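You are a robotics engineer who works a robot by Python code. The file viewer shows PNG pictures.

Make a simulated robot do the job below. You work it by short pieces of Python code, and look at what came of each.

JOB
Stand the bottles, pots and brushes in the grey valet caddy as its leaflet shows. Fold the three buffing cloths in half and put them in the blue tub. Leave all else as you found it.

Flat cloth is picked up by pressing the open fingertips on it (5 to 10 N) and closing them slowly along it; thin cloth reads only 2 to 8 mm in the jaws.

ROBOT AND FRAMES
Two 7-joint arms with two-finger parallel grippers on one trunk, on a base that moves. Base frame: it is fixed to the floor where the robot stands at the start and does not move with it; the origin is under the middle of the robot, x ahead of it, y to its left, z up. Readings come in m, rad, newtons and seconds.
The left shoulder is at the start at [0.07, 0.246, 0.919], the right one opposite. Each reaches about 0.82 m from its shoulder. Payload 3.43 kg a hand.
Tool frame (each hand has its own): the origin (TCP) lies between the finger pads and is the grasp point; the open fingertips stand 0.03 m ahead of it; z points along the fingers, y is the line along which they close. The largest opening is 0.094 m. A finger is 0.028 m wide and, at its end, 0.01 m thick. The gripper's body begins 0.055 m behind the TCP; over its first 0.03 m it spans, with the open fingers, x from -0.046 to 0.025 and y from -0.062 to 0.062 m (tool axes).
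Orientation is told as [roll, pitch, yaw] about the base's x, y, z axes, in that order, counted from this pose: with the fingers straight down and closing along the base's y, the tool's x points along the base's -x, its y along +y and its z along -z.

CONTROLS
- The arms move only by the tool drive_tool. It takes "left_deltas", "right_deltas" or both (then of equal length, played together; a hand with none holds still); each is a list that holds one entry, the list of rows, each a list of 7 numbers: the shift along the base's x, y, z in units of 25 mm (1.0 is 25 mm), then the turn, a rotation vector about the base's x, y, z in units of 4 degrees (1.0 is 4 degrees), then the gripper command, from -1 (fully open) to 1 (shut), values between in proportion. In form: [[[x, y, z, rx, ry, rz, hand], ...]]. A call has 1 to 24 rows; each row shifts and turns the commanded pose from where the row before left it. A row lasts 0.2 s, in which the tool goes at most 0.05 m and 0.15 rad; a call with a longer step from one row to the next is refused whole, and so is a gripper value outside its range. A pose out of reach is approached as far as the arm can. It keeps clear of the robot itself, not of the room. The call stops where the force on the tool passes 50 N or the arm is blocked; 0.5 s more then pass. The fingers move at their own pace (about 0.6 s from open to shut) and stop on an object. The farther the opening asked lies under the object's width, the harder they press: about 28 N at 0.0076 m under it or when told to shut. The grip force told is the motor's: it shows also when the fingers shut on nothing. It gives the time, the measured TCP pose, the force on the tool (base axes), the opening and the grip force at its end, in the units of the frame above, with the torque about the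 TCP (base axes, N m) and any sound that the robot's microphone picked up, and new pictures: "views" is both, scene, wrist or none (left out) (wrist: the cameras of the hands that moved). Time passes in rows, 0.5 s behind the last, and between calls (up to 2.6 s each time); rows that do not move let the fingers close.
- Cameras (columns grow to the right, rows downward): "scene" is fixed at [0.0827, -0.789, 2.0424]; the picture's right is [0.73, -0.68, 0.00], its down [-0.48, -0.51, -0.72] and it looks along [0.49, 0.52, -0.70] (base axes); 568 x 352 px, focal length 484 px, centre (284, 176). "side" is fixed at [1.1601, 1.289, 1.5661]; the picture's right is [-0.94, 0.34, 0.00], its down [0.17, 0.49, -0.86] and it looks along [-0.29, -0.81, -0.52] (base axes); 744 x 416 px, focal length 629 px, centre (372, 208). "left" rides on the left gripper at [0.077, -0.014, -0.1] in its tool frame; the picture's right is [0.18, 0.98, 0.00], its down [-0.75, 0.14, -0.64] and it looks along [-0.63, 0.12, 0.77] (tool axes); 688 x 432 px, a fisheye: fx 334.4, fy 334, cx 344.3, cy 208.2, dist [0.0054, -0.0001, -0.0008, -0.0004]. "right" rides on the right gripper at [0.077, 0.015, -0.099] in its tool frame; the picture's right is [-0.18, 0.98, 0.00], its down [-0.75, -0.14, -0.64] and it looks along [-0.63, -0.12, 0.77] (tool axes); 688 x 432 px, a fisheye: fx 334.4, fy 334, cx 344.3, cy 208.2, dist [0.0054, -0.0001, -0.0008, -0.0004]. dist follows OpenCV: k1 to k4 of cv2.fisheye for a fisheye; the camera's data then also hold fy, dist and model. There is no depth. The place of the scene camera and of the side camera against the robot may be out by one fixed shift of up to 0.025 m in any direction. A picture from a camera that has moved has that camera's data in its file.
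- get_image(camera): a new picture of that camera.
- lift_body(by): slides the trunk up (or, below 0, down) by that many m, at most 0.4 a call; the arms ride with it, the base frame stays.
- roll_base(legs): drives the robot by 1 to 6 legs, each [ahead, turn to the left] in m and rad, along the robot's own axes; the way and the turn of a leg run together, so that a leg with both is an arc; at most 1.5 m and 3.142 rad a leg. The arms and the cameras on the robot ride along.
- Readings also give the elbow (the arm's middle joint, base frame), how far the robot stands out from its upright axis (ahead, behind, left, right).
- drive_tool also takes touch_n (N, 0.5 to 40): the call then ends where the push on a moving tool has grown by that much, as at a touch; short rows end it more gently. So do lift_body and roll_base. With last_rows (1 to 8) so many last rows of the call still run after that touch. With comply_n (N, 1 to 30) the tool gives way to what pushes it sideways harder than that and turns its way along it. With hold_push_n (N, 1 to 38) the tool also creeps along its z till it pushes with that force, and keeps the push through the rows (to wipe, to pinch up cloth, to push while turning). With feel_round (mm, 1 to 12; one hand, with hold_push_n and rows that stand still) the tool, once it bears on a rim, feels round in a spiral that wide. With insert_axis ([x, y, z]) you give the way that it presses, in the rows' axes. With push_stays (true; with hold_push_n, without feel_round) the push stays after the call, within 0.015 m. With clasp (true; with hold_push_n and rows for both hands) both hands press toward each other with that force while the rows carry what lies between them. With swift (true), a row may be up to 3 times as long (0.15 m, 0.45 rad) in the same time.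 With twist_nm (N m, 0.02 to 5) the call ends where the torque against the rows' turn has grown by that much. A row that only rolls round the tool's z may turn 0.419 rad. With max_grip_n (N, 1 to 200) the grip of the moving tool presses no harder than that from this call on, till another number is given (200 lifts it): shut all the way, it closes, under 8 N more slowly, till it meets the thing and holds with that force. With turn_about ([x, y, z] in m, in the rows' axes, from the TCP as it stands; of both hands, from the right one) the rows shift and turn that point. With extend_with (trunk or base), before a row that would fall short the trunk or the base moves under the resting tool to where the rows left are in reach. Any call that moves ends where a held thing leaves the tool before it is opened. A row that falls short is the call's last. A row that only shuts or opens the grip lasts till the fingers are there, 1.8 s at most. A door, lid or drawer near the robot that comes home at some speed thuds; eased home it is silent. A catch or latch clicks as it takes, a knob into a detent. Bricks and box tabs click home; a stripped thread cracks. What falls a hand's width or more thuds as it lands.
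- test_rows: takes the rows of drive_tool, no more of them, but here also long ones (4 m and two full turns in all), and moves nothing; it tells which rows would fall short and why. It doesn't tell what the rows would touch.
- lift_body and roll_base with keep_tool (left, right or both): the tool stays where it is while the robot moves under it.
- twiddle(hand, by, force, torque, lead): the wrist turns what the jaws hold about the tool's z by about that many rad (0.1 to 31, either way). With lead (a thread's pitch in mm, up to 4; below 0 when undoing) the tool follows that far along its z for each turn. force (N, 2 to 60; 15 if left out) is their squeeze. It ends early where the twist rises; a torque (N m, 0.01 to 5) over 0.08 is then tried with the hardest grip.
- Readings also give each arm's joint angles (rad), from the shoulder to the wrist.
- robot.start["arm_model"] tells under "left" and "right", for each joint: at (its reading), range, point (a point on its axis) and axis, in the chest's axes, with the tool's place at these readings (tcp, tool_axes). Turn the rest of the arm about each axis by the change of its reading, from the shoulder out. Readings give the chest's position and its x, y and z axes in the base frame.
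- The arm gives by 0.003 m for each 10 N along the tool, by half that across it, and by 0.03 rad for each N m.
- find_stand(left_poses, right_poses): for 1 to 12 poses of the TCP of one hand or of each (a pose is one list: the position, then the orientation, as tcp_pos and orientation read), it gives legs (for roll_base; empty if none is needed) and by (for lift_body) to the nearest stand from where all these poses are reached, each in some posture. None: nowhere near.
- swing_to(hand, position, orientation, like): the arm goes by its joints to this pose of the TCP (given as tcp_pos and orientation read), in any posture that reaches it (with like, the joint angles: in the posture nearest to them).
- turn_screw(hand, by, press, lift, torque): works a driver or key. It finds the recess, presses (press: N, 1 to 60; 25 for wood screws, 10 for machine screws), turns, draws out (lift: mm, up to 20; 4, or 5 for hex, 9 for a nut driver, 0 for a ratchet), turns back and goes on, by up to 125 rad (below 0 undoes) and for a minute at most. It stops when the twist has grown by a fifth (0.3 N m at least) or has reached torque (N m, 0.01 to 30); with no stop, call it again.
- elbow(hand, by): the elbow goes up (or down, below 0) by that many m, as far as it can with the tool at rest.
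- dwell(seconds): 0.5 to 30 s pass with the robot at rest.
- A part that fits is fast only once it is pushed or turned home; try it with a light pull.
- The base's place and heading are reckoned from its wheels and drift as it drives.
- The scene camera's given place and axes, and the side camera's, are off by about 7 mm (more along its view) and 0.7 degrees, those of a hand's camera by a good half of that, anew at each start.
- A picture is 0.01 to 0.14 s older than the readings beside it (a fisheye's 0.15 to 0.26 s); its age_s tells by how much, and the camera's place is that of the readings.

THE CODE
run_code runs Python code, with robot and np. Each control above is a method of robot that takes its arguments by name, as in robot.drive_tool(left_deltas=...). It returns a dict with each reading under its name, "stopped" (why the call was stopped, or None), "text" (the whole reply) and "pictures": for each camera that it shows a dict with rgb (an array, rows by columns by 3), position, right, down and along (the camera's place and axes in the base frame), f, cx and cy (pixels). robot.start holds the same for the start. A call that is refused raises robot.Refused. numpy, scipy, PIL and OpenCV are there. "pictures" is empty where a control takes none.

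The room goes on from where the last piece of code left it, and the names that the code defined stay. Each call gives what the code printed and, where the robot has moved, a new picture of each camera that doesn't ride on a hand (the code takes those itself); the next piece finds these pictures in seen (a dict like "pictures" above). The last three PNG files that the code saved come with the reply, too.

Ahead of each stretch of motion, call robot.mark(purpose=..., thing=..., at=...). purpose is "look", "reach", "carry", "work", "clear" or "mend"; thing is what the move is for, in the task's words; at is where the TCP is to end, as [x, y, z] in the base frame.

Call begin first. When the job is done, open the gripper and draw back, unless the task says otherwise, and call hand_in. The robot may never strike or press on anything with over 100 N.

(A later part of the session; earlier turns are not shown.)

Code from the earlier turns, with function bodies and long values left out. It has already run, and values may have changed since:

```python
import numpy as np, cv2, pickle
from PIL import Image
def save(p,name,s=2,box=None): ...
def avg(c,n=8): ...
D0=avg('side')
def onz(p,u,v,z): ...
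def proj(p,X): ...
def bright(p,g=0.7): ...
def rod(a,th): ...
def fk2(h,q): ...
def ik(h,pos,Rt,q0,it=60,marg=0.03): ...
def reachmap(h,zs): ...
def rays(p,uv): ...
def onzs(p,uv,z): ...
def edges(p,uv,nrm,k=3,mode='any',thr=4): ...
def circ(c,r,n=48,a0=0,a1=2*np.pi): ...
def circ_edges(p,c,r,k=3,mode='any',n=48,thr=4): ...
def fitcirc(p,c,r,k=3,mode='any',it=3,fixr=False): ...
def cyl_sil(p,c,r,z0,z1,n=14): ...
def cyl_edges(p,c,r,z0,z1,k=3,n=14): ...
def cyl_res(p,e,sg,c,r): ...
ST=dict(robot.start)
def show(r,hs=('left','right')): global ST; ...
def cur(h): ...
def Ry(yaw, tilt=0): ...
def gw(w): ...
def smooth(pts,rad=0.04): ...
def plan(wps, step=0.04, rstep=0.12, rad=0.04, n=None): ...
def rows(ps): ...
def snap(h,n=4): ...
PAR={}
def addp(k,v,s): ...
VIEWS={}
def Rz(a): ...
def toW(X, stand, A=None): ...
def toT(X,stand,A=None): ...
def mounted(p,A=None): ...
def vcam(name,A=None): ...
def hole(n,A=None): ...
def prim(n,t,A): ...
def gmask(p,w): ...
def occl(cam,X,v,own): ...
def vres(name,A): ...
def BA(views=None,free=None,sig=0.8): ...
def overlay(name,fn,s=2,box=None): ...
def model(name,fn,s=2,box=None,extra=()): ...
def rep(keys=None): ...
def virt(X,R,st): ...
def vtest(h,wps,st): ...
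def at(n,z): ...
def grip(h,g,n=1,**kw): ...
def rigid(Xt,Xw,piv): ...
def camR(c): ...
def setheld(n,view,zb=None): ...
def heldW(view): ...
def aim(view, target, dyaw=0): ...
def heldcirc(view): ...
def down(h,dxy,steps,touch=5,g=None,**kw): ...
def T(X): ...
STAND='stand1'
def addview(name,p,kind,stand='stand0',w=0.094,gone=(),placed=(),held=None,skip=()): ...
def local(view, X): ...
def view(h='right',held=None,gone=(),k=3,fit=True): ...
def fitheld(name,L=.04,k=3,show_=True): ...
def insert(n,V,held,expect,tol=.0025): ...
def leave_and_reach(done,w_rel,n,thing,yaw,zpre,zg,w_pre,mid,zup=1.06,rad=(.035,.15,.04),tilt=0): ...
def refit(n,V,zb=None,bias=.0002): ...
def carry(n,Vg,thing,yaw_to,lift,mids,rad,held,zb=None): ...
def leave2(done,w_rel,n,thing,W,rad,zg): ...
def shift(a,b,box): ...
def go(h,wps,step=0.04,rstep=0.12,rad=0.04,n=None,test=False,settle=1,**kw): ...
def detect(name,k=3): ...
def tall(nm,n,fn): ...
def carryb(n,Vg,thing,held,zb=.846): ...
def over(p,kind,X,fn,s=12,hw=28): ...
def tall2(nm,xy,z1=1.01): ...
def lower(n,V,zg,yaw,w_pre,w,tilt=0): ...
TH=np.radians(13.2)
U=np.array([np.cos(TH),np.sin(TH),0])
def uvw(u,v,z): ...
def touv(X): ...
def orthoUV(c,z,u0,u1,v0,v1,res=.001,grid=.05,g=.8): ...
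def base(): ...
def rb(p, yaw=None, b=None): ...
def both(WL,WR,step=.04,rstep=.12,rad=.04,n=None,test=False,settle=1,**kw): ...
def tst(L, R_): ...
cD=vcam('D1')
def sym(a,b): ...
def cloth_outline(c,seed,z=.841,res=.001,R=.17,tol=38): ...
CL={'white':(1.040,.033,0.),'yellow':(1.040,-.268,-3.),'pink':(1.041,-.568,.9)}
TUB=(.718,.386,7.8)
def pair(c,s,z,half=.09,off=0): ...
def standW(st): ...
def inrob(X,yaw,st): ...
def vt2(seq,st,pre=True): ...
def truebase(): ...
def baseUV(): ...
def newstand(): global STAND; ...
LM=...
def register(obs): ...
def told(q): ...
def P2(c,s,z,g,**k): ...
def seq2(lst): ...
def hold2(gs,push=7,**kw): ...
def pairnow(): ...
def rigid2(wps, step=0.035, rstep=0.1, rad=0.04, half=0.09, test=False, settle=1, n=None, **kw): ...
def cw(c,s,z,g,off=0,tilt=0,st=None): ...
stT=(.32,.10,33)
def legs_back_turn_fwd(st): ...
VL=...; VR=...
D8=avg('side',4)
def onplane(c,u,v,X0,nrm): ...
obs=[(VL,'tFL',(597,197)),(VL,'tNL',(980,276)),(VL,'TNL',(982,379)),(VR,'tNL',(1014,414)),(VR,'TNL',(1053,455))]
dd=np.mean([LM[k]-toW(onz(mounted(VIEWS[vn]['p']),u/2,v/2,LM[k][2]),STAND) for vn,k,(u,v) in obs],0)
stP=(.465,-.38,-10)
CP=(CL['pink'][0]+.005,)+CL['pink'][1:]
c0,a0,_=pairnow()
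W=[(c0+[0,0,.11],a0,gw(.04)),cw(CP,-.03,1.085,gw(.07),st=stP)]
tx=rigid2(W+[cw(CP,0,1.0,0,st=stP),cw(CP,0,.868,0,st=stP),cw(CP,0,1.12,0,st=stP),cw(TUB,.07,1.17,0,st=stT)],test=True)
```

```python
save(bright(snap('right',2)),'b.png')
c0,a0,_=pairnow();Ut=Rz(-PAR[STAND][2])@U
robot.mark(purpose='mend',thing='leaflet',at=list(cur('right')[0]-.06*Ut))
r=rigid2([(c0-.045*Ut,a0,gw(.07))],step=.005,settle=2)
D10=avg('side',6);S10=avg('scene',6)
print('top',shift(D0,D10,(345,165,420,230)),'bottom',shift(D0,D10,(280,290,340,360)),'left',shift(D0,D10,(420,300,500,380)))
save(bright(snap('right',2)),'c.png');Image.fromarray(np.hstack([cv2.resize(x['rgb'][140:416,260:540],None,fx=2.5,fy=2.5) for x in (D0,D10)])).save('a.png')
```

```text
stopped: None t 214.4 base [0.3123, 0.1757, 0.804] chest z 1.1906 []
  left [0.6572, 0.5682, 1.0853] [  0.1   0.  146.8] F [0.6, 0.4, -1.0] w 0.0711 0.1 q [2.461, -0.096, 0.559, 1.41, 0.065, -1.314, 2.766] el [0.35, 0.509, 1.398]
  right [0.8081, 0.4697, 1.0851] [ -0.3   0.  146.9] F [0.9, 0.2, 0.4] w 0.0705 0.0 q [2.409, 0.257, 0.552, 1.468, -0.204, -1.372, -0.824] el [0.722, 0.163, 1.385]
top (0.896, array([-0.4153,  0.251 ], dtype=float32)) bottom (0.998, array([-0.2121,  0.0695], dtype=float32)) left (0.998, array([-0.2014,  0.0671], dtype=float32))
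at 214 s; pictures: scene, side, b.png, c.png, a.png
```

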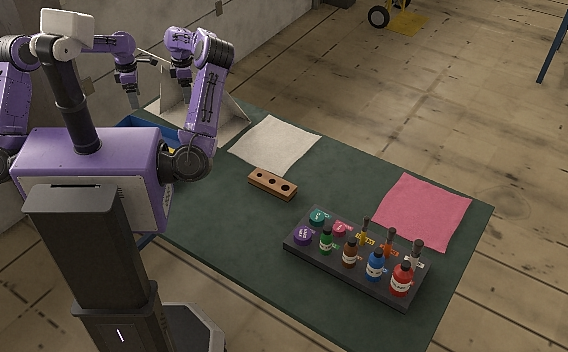

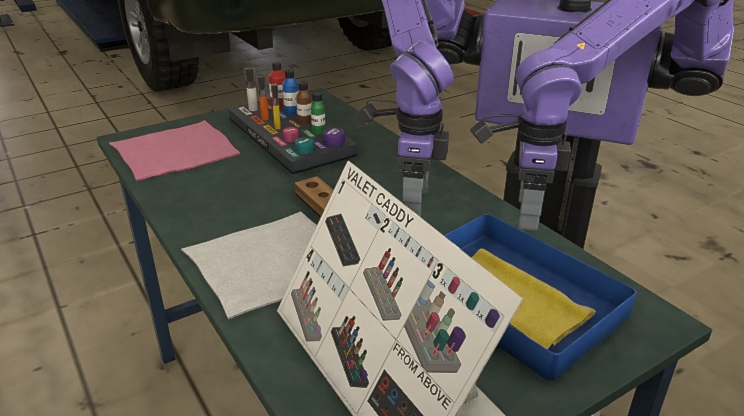

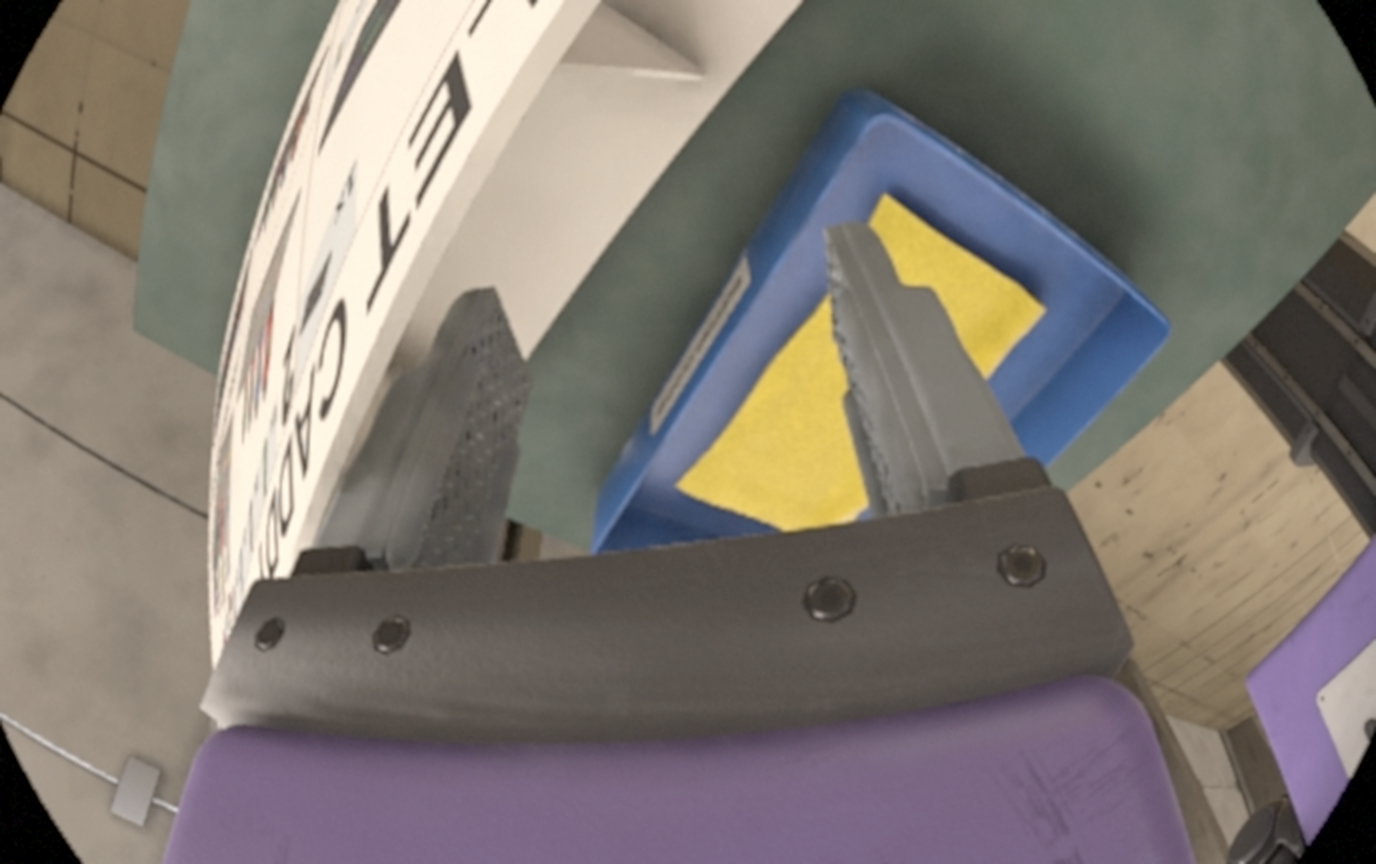

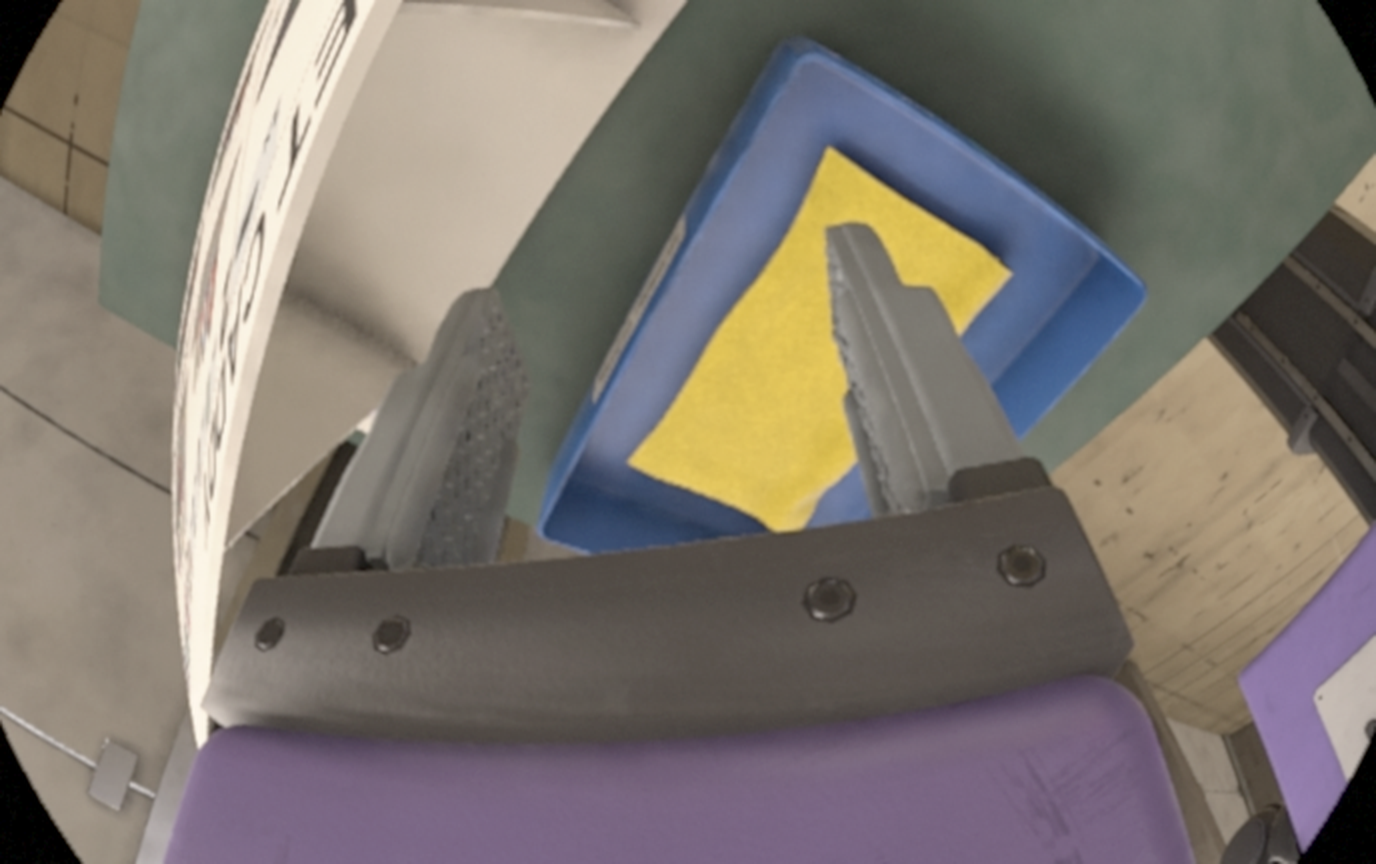

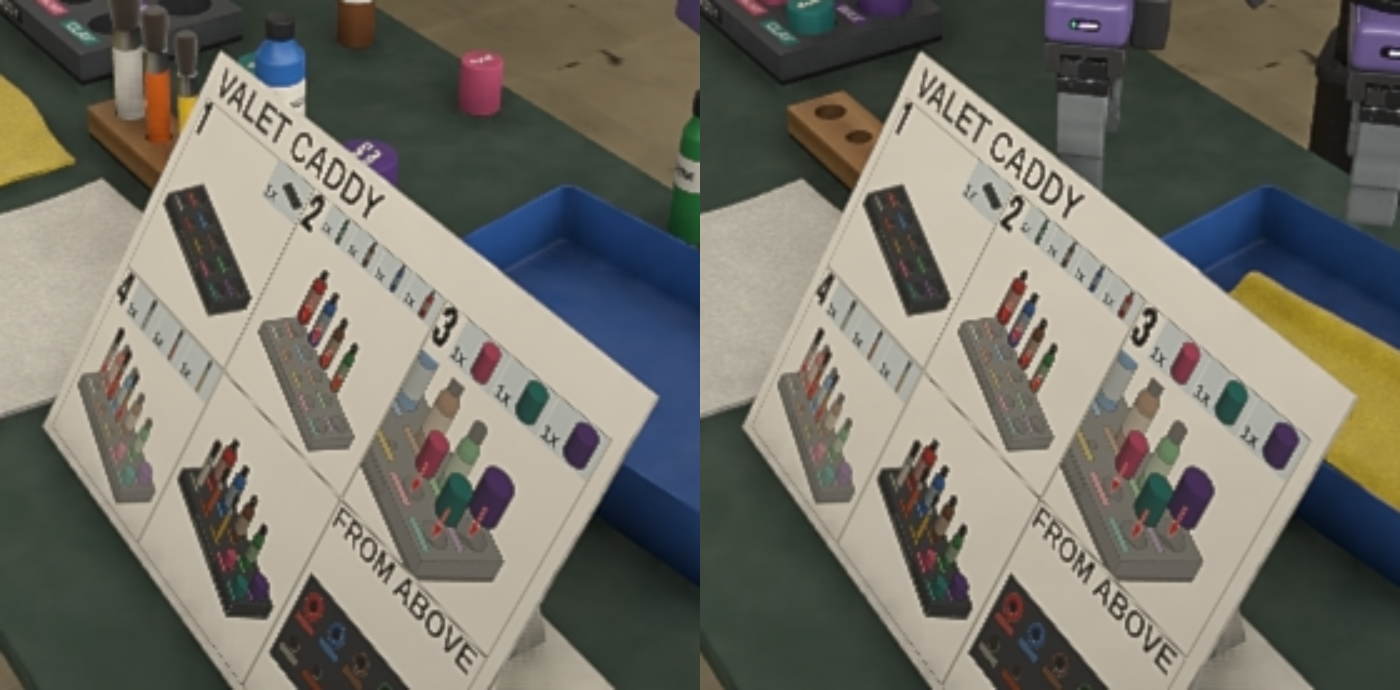

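```python
HP=np.array([[x,y,z] for x in(-.015,.015) for y in(-.055,0,.055) for z in(.03,0,-.03)]+[[x,y,z] for x in(-.046,0,.025) for y in(-.064,0,.064) for z in(-.055,-.085,-.11)]+[[x,y,z] for x in(.06,.105) for y in(-.035,.035) for z in(-.08,-.125)]+[[.055*np.cos(a),.055*np.sin(a),z] for a in np.linspace(0,6.28,9) for z in(-.15,-.2,-.24)])
def obst(Q):
    q=touv(Q)
    # leaflet: wedge v .183...612, under the board from (0.944,1.103) to (1.095,.84), back to u=.90
    dv=np.maximum(np.maximum(.183-q[:,1],q[:,1]-.615),0)
    poly=np.array([[.94,1.104],[1.097,.838],[.90,.838],[.92,.85]],np.float32)
    dp=np.array([max(0,-cv2.pointPolygonTest(poly*1000,(float(a*1000),float(b*1000)),True))/1000 for a,b in q[:,[0,2]]])
    lf=np.hypot(dv,dp).min()
    box=lambda lo,hi:np.linalg.norm(np.maximum(np.maximum(np.array(lo)-q,q-np.array(hi)),0),axis=1).min()
    return lf,min(box([.665,-.66,.8],[.795,-.375,1.0]),box([.645,-.68,.8],[.84,-.26,.9]))
def clr(wps,half=.09):
    c0,a0,_=pairnow();RR=lambda a:Rz(np.radians(a))
    ps=plan([(c0,RR(a0),0)]+[(np.array(x[0]),RR(x[1]),0) for x in wps],.02,.05,.03);out=[]
    for c,R,g in ps:
        Q=np.vstack([c+R@[0,sg*half,0]+HP@(R@Ry(90)).T for sg in(1,-1)]);out.append(obst(toW(Q,STAND)))
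    return np.min(out,0)
def clr_drive(legs):
    b=truebase();pts=[]
    for h in('left','right'):
        p,R=cur(h);w=p-.19*R[:,2];e=np.array(ST[h+'_elbow']);pts+=[p+HP@R.T]+[w+(e-w)*t+np.array(o) for t in np.linspace(0,1,6) for o in([[0,0,-.055]],[[0,.055,0]],[[0,-.055,0]])]
    Q=(toW(np.vstack(pts),STAND)-[b[0],b[1],0])@Rz(b[2]);out=[]
    for d,a in legs:
        for i in range(20):
            b=b+[d/20*np.cos(b[2]+a/40),d/20*np.sin(b[2]+a/40),a/20];out.append(obst(Q@Rz(b[2]).T+[b[0],b[1],0]))
    return np.min(out,0),np.r_[touv([b[0],b[1],0])[:2],np.degrees(b[2]-TH)]
legs=legs_back_turn_fwd(stP);legs[1][1]/=1.018;cl=clr_drive(legs);print(legs,cl)
if cl[0].min()>.015:
    robot.mark(purpose='reach',thing='pink buffing cloth',at=list(T(pair(CP,0,.874)[1][0])))
    r=robot.roll_base(legs=legs);show(r);print(r['text'][-200:]);newstand();print(baseUV());r=robot.dwell(seconds=.5);show(r)
    VR=view('right',fit=False);VL=view('left',fit=False);model(VR,'b.png');model(VL,'c.png')
```

```text
[[-0.6506271134591161, 0], [0, -0.7634081178155026], [0.6708267768889525, 0]] (array([0.0286, 0.0559]), array([ 0.4665, -0.3709, -9.2127]))
stopped: None t 223.6 base [0.5424, -0.2749, 0.027] chest z 1.1906 []
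  left [1.0657, -0.2397, 1.0858] [  0.    0.2 101.8] F [0.3, -0.5, -0.3] w 0.0711 0.0 q [2.463, -0.093, 0.559, 1.415, 0.063, -1.309, 2.758] el [0.807, -0.065, 1.398]
  right [1.1039, -0.4162, 1.0861] [ -0.3   0.  102.2] F [0.4, -0.5, -0.1] w 0.0705 0.1 q [2.409, 0.257, 0.55, 1.468, -0.202, -1.372, -0.824] el [0.829, -0.573, 1.385]
ding: [0.5424, -0.2749, 0.027]
stands out: [0.62, 0.27, 0.31, 0.38]
chest position: [0.5412, -0.2756, 1.1906]
chest axes: [[0.9997, 0.0239, 0.0013], [-0.0239, 0.9997, 0.0001], [-0.0013, -0.0001, 1.0]]
[ 0.4757 -0.3823 -9.9914]
stopped: None t 224.1 base [0.5423, -0.2749, 0.027] chest z 1.1906 []
  left [1.0666, -0.2397, 1.0852] [  0.1   0.2 101.7] F [0.3, -0.3, 0.4] w 0.0711 0.1 q [2.463, -0.094, 0.559, 1.415, 0.063, -1.309, 2.758] el [0.807, -0.065, 1.398]
  right [1.1048, -0.4164, 1.0855] [ -0.3   0.  102.2] F [0.5, -0.5, 0.5] w 0.0705 0.1 q [2.409, 0.257, 0.55, 1.468, -0.202, -1.372, -0.824] el [0.828, -0.574, 1.385]
at 224 s; pictures: scene, side, b.png, c.png
```

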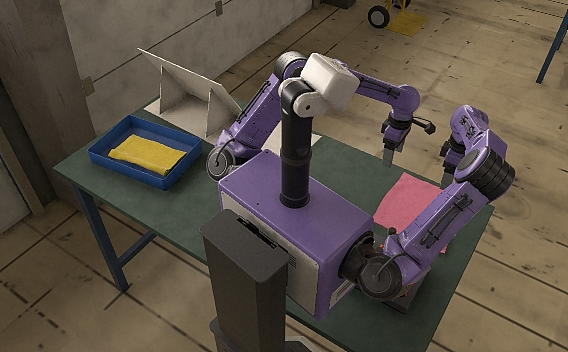

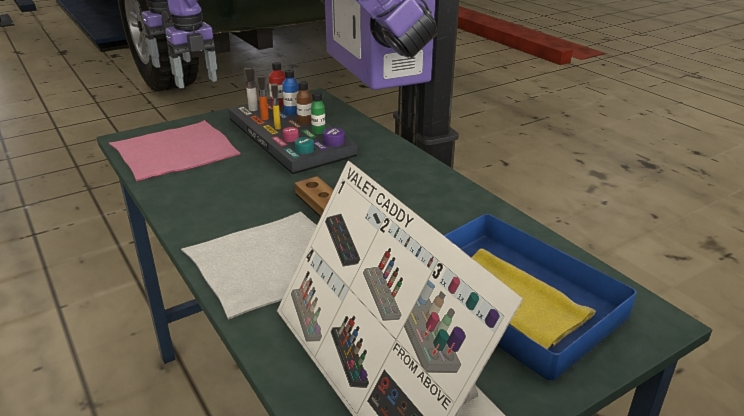

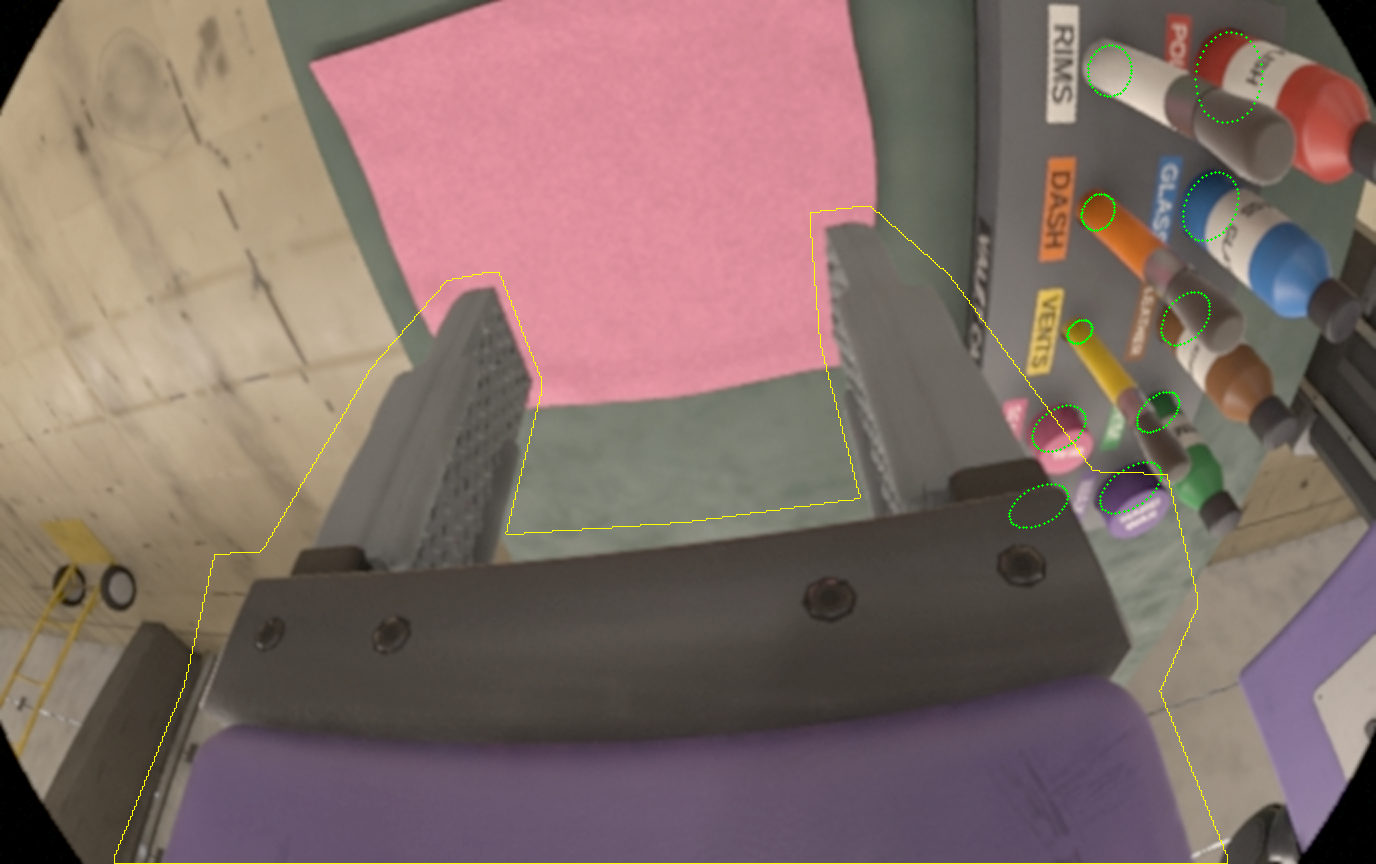

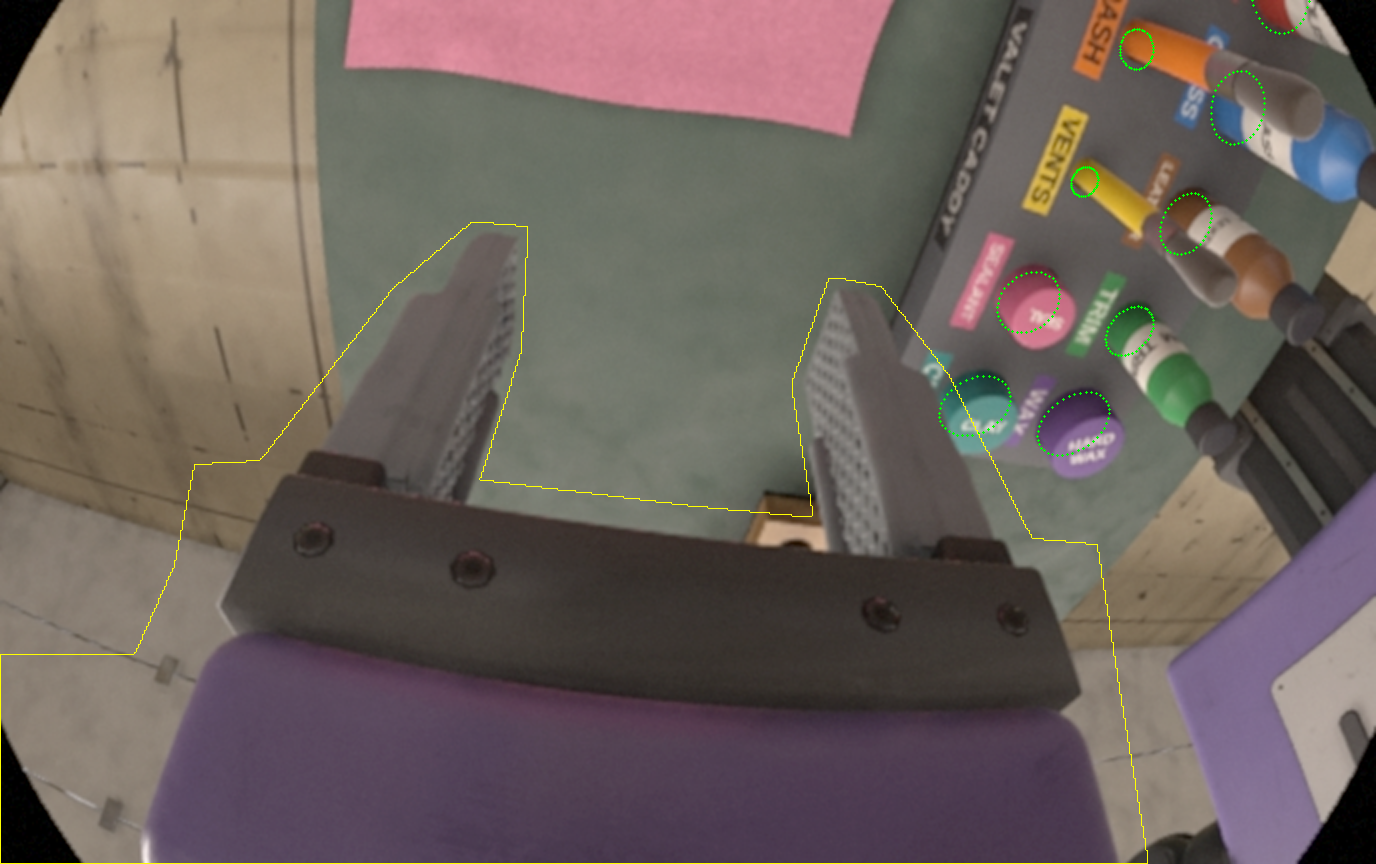

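```python
import inspect
print(STAND, CL, CP, TUB)
print({k:np.round(touv(v),4) for k,v in LM.items()})
```

```text
stand4 {'white': (1.04, 0.033, 0.0), 'yellow': (1.04, -0.268, -3.0), 'pink': (1.041, -0.568, 0.9)} (1.0459999999999998, -0.568, 0.9) (0.718, 0.386, 7.8)
{'yFR': array([ 1.174, -0.405,  0.841]), 'yFL': array([ 1.186, -0.153,  0.841]), 'yNL': array([ 0.913, -0.137,  0.841]), 'yNR': array([ 0.9  , -0.388,  0.841]), 'wFR': array([ 1.182, -0.098,  0.841]), 'wNR': array([ 0.906, -0.095,  0.841]), 'wNL': array([0.906, 0.157, 0.841]), 'wFL': array([1.18 , 0.157, 0.841]), 'pFL': array([ 1.177, -0.445,  0.841]), 'pFR': array([ 1.181, -0.694,  0.841]), 'pNL': array([ 0.906, -0.448,  0.841]), 'pNR': array([ 0.91 , -0.695,  0.841]), 'sR': array([ 0.8475, -0.1477,  0.869 ]), 'sD': array([ 0.8479, -0.0923,  0.869 ]), 'sV': array([ 0.8479, -0.0372,  0.869 ]), 'tFL': array([0.812 , 0.568 , 0.8955]), 'tFR': array([0.858 , 0.238 , 0.8955]), 'tNR': array([0.624 , 0.203 , 0.8955]), 'tNL': array([0.579 , 0.536 , 0.8955]), 'TNL': array([0.482, 0.626, 0.838])}
at 224 s; pictures: none, as the robot has not moved
```

```python
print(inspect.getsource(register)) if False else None
print(PAR[STAND],baseUV())
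for V,fn in((VR,'a.png'),(VL,'b.png')):
    cam=vcam(V);im=cv2.resize(bright(cam),None,fx=2,fy=2,interpolation=cv2.INTER_CUBIC)
    for k,X in LM.items():
        q=proj(cam,np.array([X]))[0]*2
        if 0<q[0]<1376 and 0<q[1]<864:
            cv2.circle(im,(int(q[0]),int(q[1])),3,(0,255,0),1);cv2.putText(im,k,(int(q[0])+5,int(q[1])-5),0,.5,(0,255,0),1);print(V,k,q.round(0))
    Image.fromarray(im).save(fn)
```

```text
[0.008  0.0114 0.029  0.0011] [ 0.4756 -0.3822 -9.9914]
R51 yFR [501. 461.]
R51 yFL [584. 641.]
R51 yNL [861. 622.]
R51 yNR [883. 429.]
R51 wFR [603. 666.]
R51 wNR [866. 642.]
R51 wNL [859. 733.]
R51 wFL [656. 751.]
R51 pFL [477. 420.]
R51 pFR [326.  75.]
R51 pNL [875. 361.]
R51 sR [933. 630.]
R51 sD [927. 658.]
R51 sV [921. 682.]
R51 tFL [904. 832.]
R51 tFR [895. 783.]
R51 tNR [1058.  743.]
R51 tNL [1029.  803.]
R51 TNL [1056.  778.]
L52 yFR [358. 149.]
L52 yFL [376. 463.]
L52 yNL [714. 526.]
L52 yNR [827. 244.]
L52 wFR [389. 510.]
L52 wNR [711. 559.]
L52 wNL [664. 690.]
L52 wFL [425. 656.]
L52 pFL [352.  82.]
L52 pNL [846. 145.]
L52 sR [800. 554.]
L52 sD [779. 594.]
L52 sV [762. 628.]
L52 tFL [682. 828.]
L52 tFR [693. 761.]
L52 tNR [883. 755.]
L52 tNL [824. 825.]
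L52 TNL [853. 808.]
at 224 s; pictures: a.png, b.png
```

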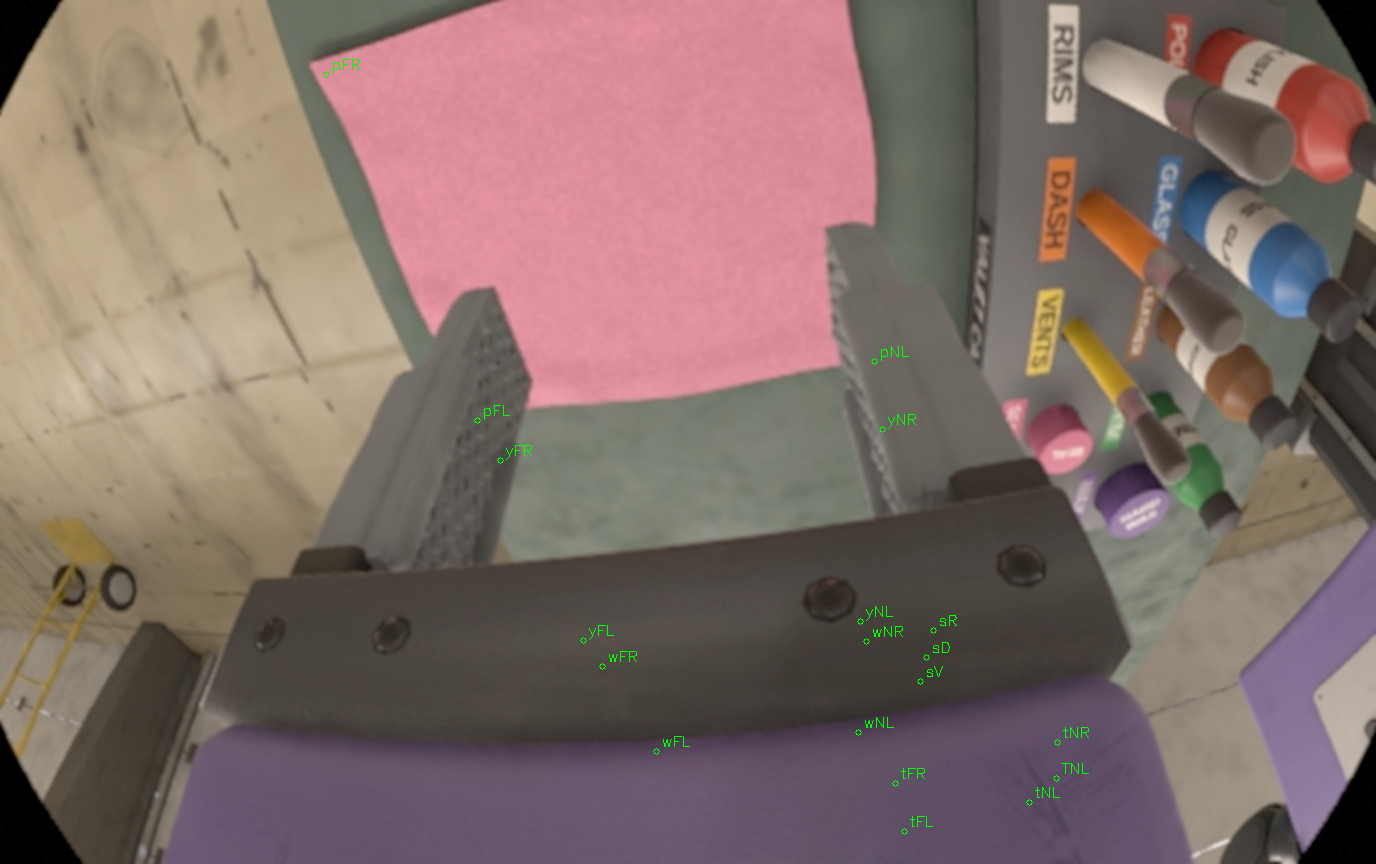

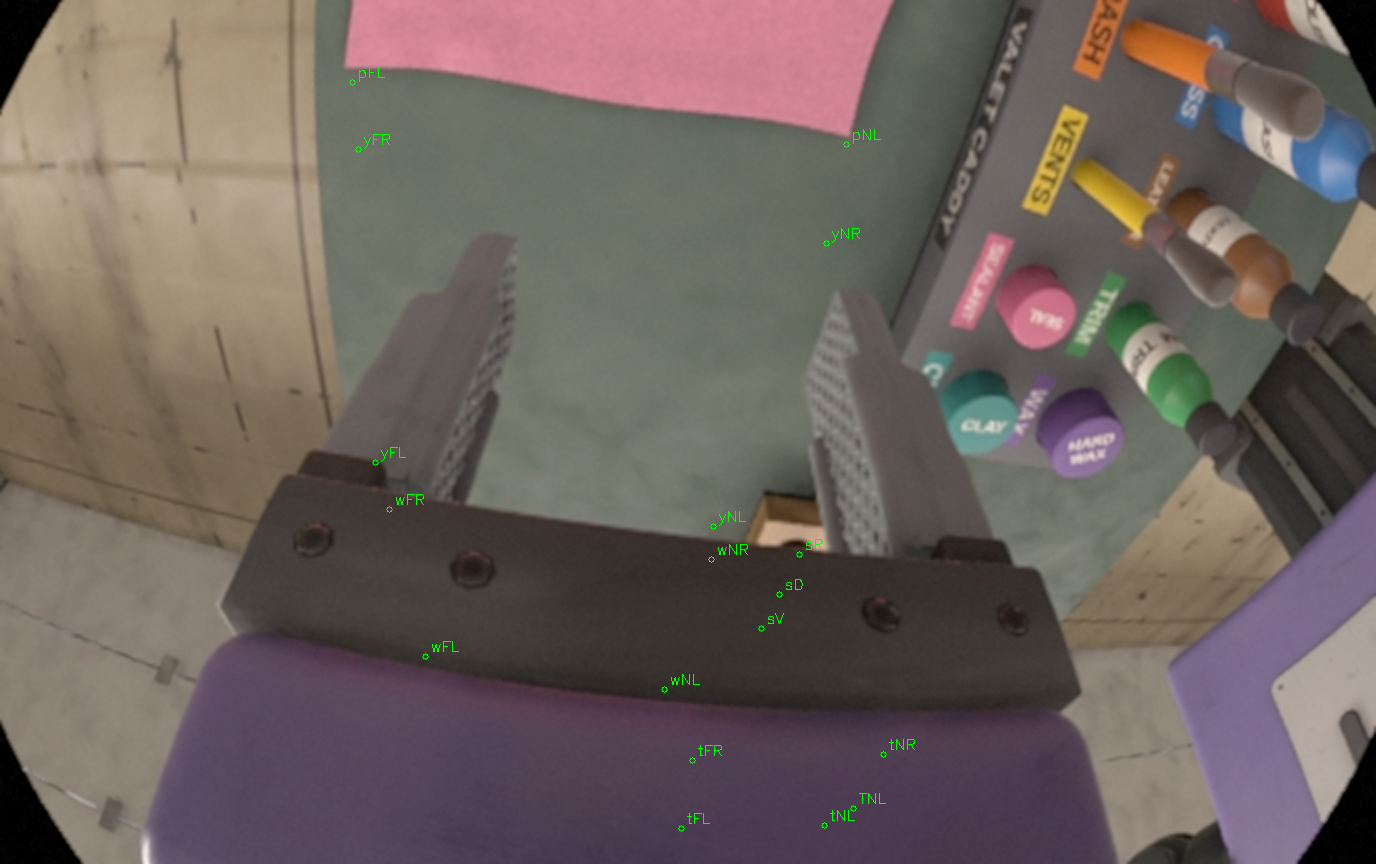

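```python
old=PAR[STAND].copy()
register([(VR,'pFR',(310,64)),(VL,'pFL',(345,67)),(VL,'pNL',(851,136))])
print(old,PAR[STAND])
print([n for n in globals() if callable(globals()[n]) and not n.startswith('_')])
a=orthoUV(vcam(VR),.841,.86,1.22,-.76,-.38,.0006,.05);b=orthoUV(vcam(VL),.841,.86,1.22,-.76,-.38,.0006,.05)
Image.fromarray(np.hstack([b,a])).save('a.png')
```

```text
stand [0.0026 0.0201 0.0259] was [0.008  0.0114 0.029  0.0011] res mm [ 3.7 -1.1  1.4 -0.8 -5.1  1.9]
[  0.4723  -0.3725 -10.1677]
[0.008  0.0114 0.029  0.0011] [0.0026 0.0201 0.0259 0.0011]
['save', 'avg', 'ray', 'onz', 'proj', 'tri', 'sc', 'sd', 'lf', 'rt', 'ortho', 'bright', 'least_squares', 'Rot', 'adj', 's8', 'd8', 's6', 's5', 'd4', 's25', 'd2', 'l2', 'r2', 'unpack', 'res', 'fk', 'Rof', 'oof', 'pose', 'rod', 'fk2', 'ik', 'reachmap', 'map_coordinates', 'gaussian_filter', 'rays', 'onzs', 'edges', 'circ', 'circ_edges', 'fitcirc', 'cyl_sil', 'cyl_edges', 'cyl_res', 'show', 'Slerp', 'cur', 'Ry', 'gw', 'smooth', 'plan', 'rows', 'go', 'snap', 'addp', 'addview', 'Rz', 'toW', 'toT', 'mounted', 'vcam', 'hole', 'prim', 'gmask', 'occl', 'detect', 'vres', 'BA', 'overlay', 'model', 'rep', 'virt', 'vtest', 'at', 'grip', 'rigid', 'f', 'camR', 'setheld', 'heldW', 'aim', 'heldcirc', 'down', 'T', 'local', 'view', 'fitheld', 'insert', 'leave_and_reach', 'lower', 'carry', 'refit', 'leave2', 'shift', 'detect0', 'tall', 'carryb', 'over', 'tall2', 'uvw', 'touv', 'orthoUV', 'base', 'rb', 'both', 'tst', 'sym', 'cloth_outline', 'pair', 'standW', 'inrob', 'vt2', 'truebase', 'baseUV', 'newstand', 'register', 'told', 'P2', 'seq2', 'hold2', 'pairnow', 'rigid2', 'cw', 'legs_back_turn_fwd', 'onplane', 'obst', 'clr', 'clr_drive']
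at 224 s; pictures: a.png
```

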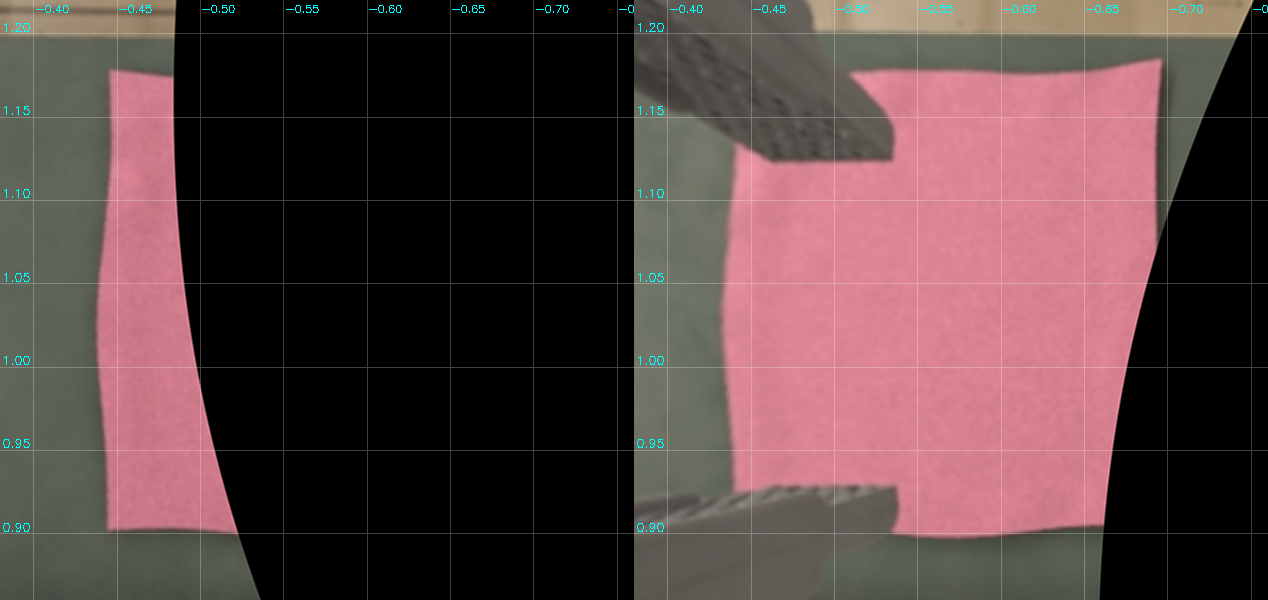

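```python
g0=gw(.07)
CP=(1.045,-.568,.7)
print(P2(CP,0,.98,g0)[0][0],P2(CP,0,.98,g0)[1][0],cur('left')[0],cur('right')[0])
print(both(*seq2([P2(CP,0,.98,g0),P2(CP,0,.877,g0)]),step=.03,settle=0,test=True))
print(clr([cw(CP,0,.98,g0),cw(CP,0,.877,g0)]))
print(ST['left_elbow'],ST['right_elbow'])
```

```text
[ 1.1234 -0.2622  0.9789] [ 1.1621 -0.438   0.9789] [ 1.0666 -0.2397  1.0852] [ 1.1048 -0.4164  1.0855]
every row is in reach
[0.5837 0.143 ]
[0.807, -0.065, 1.398] [0.828, -0.574, 1.385]
at 224 s; pictures: scene, side
```

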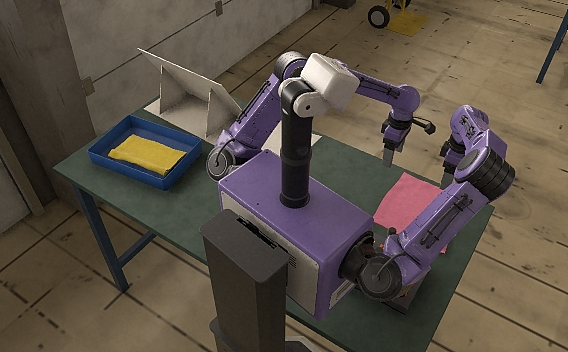

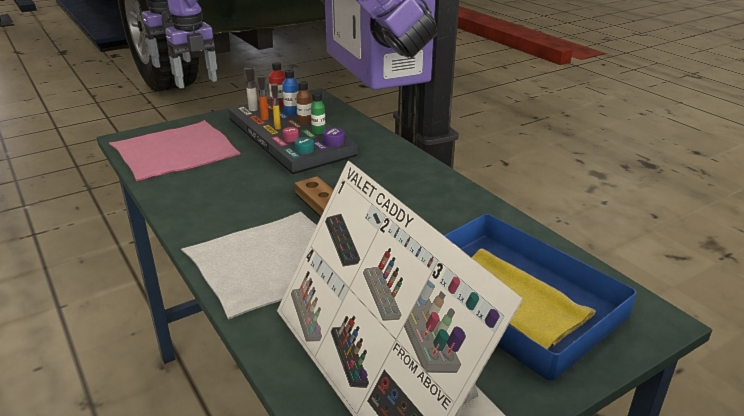

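```python
print({k:v for k,v in ST.items() if 'chest' in k or 'stand' in k})
robot.mark(purpose='reach',thing='pink buffing cloth',at=[float(x) for x in P2(CP,0,.877,g0)[1][0]])
r=both(*seq2([P2(CP,0,.98,g0),P2(CP,0,.877,g0)]),step=.03,settle=0)
print({k:v for k,v in ST.items() if 'chest' in k})
a=snap('left',1);b=snap('right',1)
Image.fromarray(np.hstack([bright(a),bright(b)])).save('a.png')
```

```text
{'stands out': [0.62, 0.27, 0.31, 0.38], 'chest position': [0.5421, -0.2755, 1.1906], 'chest axes': [[0.9997, 0.0237, 0.0004], [-0.0237, 0.9997, 0.0001], [-0.0004, -0.0001, 1.0]]}
stopped: None t 226.4 base [0.5423, -0.2749, 0.027] chest z 1.1916 []
  left [1.1243, -0.2624, 0.8761] [ -0.1  -0.2 102.3] F [1.0, 0.3, 0.1] w 0.0711 0.1 q [1.857, -0.295, 0.377, 0.953, -0.058, -1.094, 2.66] el [0.879, -0.116, 1.243]
  right [1.1623, -0.4375, 0.8762] [  0.    0.  102.1] F [1.2, 0.9, 2.1] w 0.0705 0.7 q [1.866, 0.155, 0.476, 1.094, -0.356, -1.077, -1.037] el [0.902, -0.544, 1.25]
{'chest position': [0.5426, -0.2755, 1.1916], 'chest axes': [[0.9997, 0.0237, -0.0001], [-0.0237, 0.9997, 0.0001], [0.0001, -0.0001, 1.0]]}
at 226 s; pictures: scene, side, a.png
```

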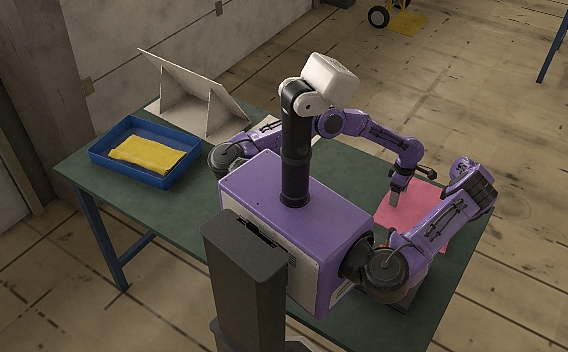

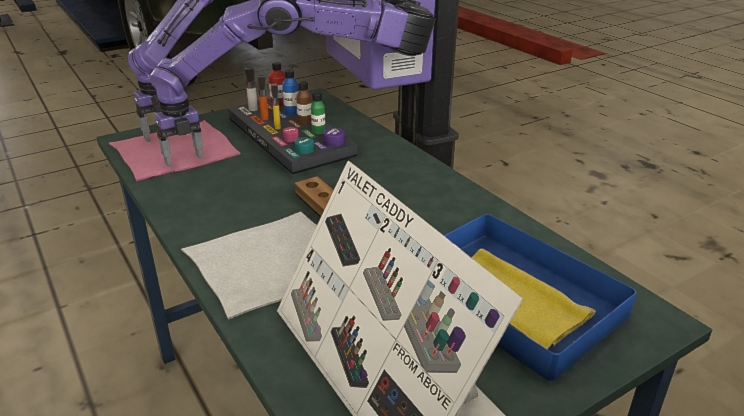

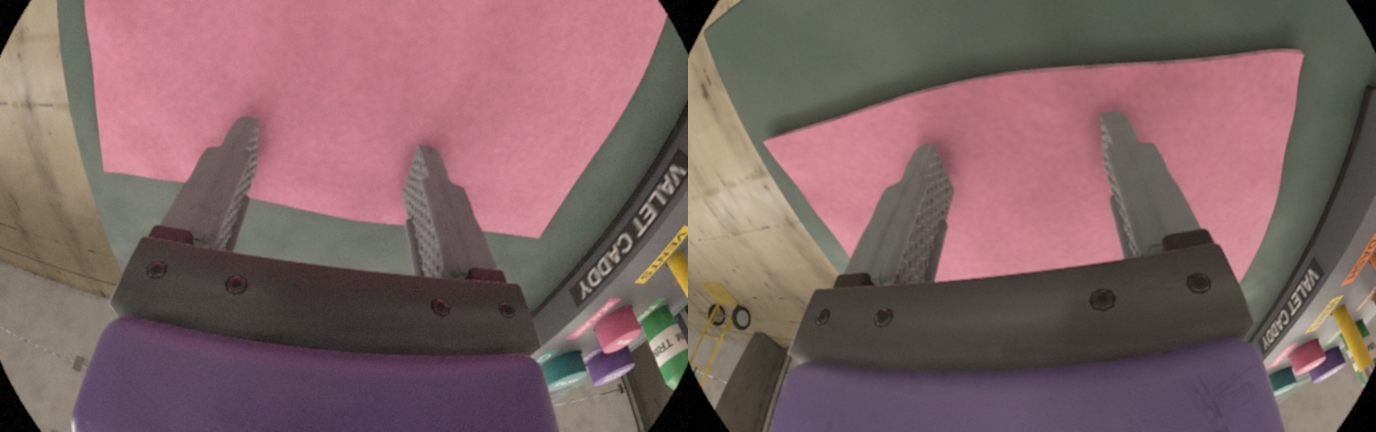

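```python
VL2=view('left',fit=False);VR2=view('right',fit=False)
a=orthoUV(vcam(VR2),.843,.86,1.22,-.76,-.38,.0006,.05);b=orthoUV(vcam(VL2),.843,.86,1.22,-.76,-.38,.0006,.05)
Image.fromarray(np.hstack([b,a])).save('a.png')
print(touv(toW(cur('left')[0],STAND)),touv(toW(cur('right')[0],STAND)))
```

```text
[ 1.0447 -0.4784  0.8772] [ 1.0464 -0.6576  0.8773]
at 226 s; pictures: a.png
```

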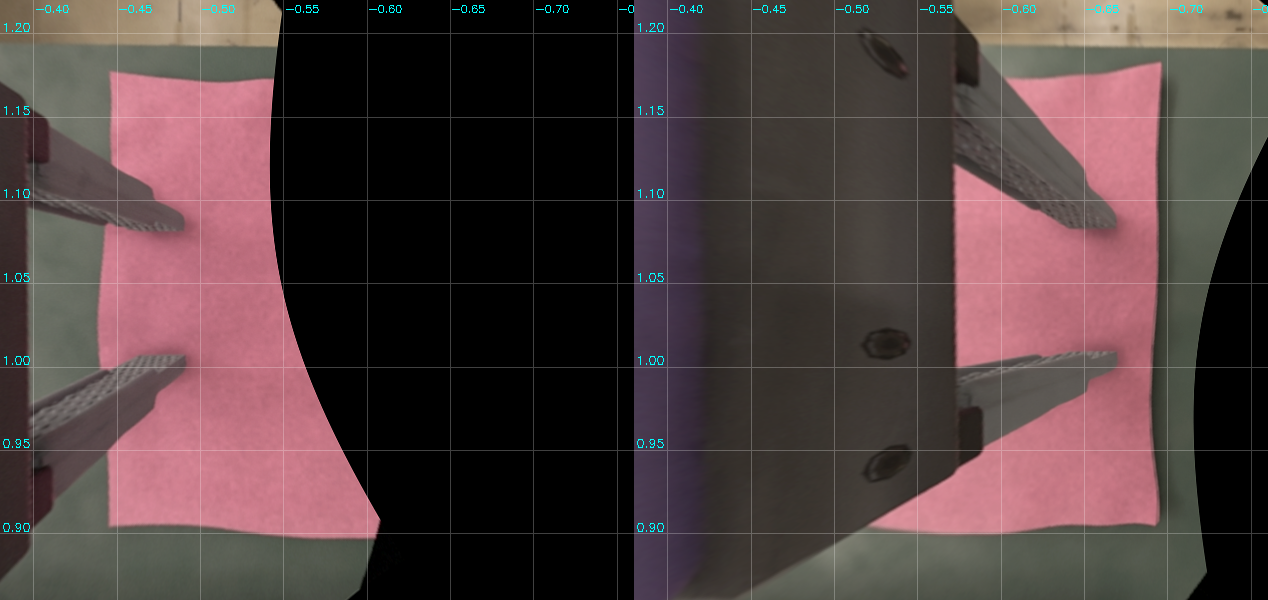

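```python
robot.mark(purpose='work',thing='pink buffing cloth',at=[float(x) for x in P2(CP,0,.872,g0)[1][0]])
r=hold2([g0]*6)
r=hold2(list(np.linspace(g0,1,13)[1:])+[1,1])
a=snap('left',1);b=snap('right',1)
Image.fromarray(np.hstack([bright(a),bright(b)])).save('a.png')
```

```text
stopped: None t 227.8 base [0.5423, -0.2749, 0.027] chest z 1.1916 []
  left [1.1241, -0.2622, 0.8736] [ -0.4   0.  102.3] F [3.0, -0.5, 6.0] w 0.0701 0.0 q [1.852, -0.297, 0.372, 0.951, -0.061, -1.082, 2.656] el [0.88, -0.116, 1.241]
  right [1.1624, -0.4375, 0.8748] [ -0.2   0.1 102.1] F [0.6, -0.3, 6.9] w 0.0705 0.4 q [1.861, 0.154, 0.476, 1.089, -0.358, -1.072, -1.038] el [0.903, -0.544, 1.249]
  TEXT []
stopped: None t 233.2 base [0.5423, -0.2749, 0.027] chest z 1.1916 []
  left [1.1234, -0.2627, 0.8742] [  0.1   0.2 102.7] F [1.5, -1.5, 6.4] w 0.0082 26.7 q [1.847, -0.297, 0.372, 0.941, -0.047, -1.094, 2.658] el [0.88, -0.116, 1.24]
  right [1.1621, -0.4369, 0.8748] [ -0.2   0.  102.6] F [-0.1, 0.6, 7.5] w 0.0068 24.4 q [1.857, 0.154, 0.478, 1.086, -0.356, -1.072, -1.049] el [0.903, -0.544, 1.248]
  TEXT []
at 233 s; pictures: scene, side, a.png
```

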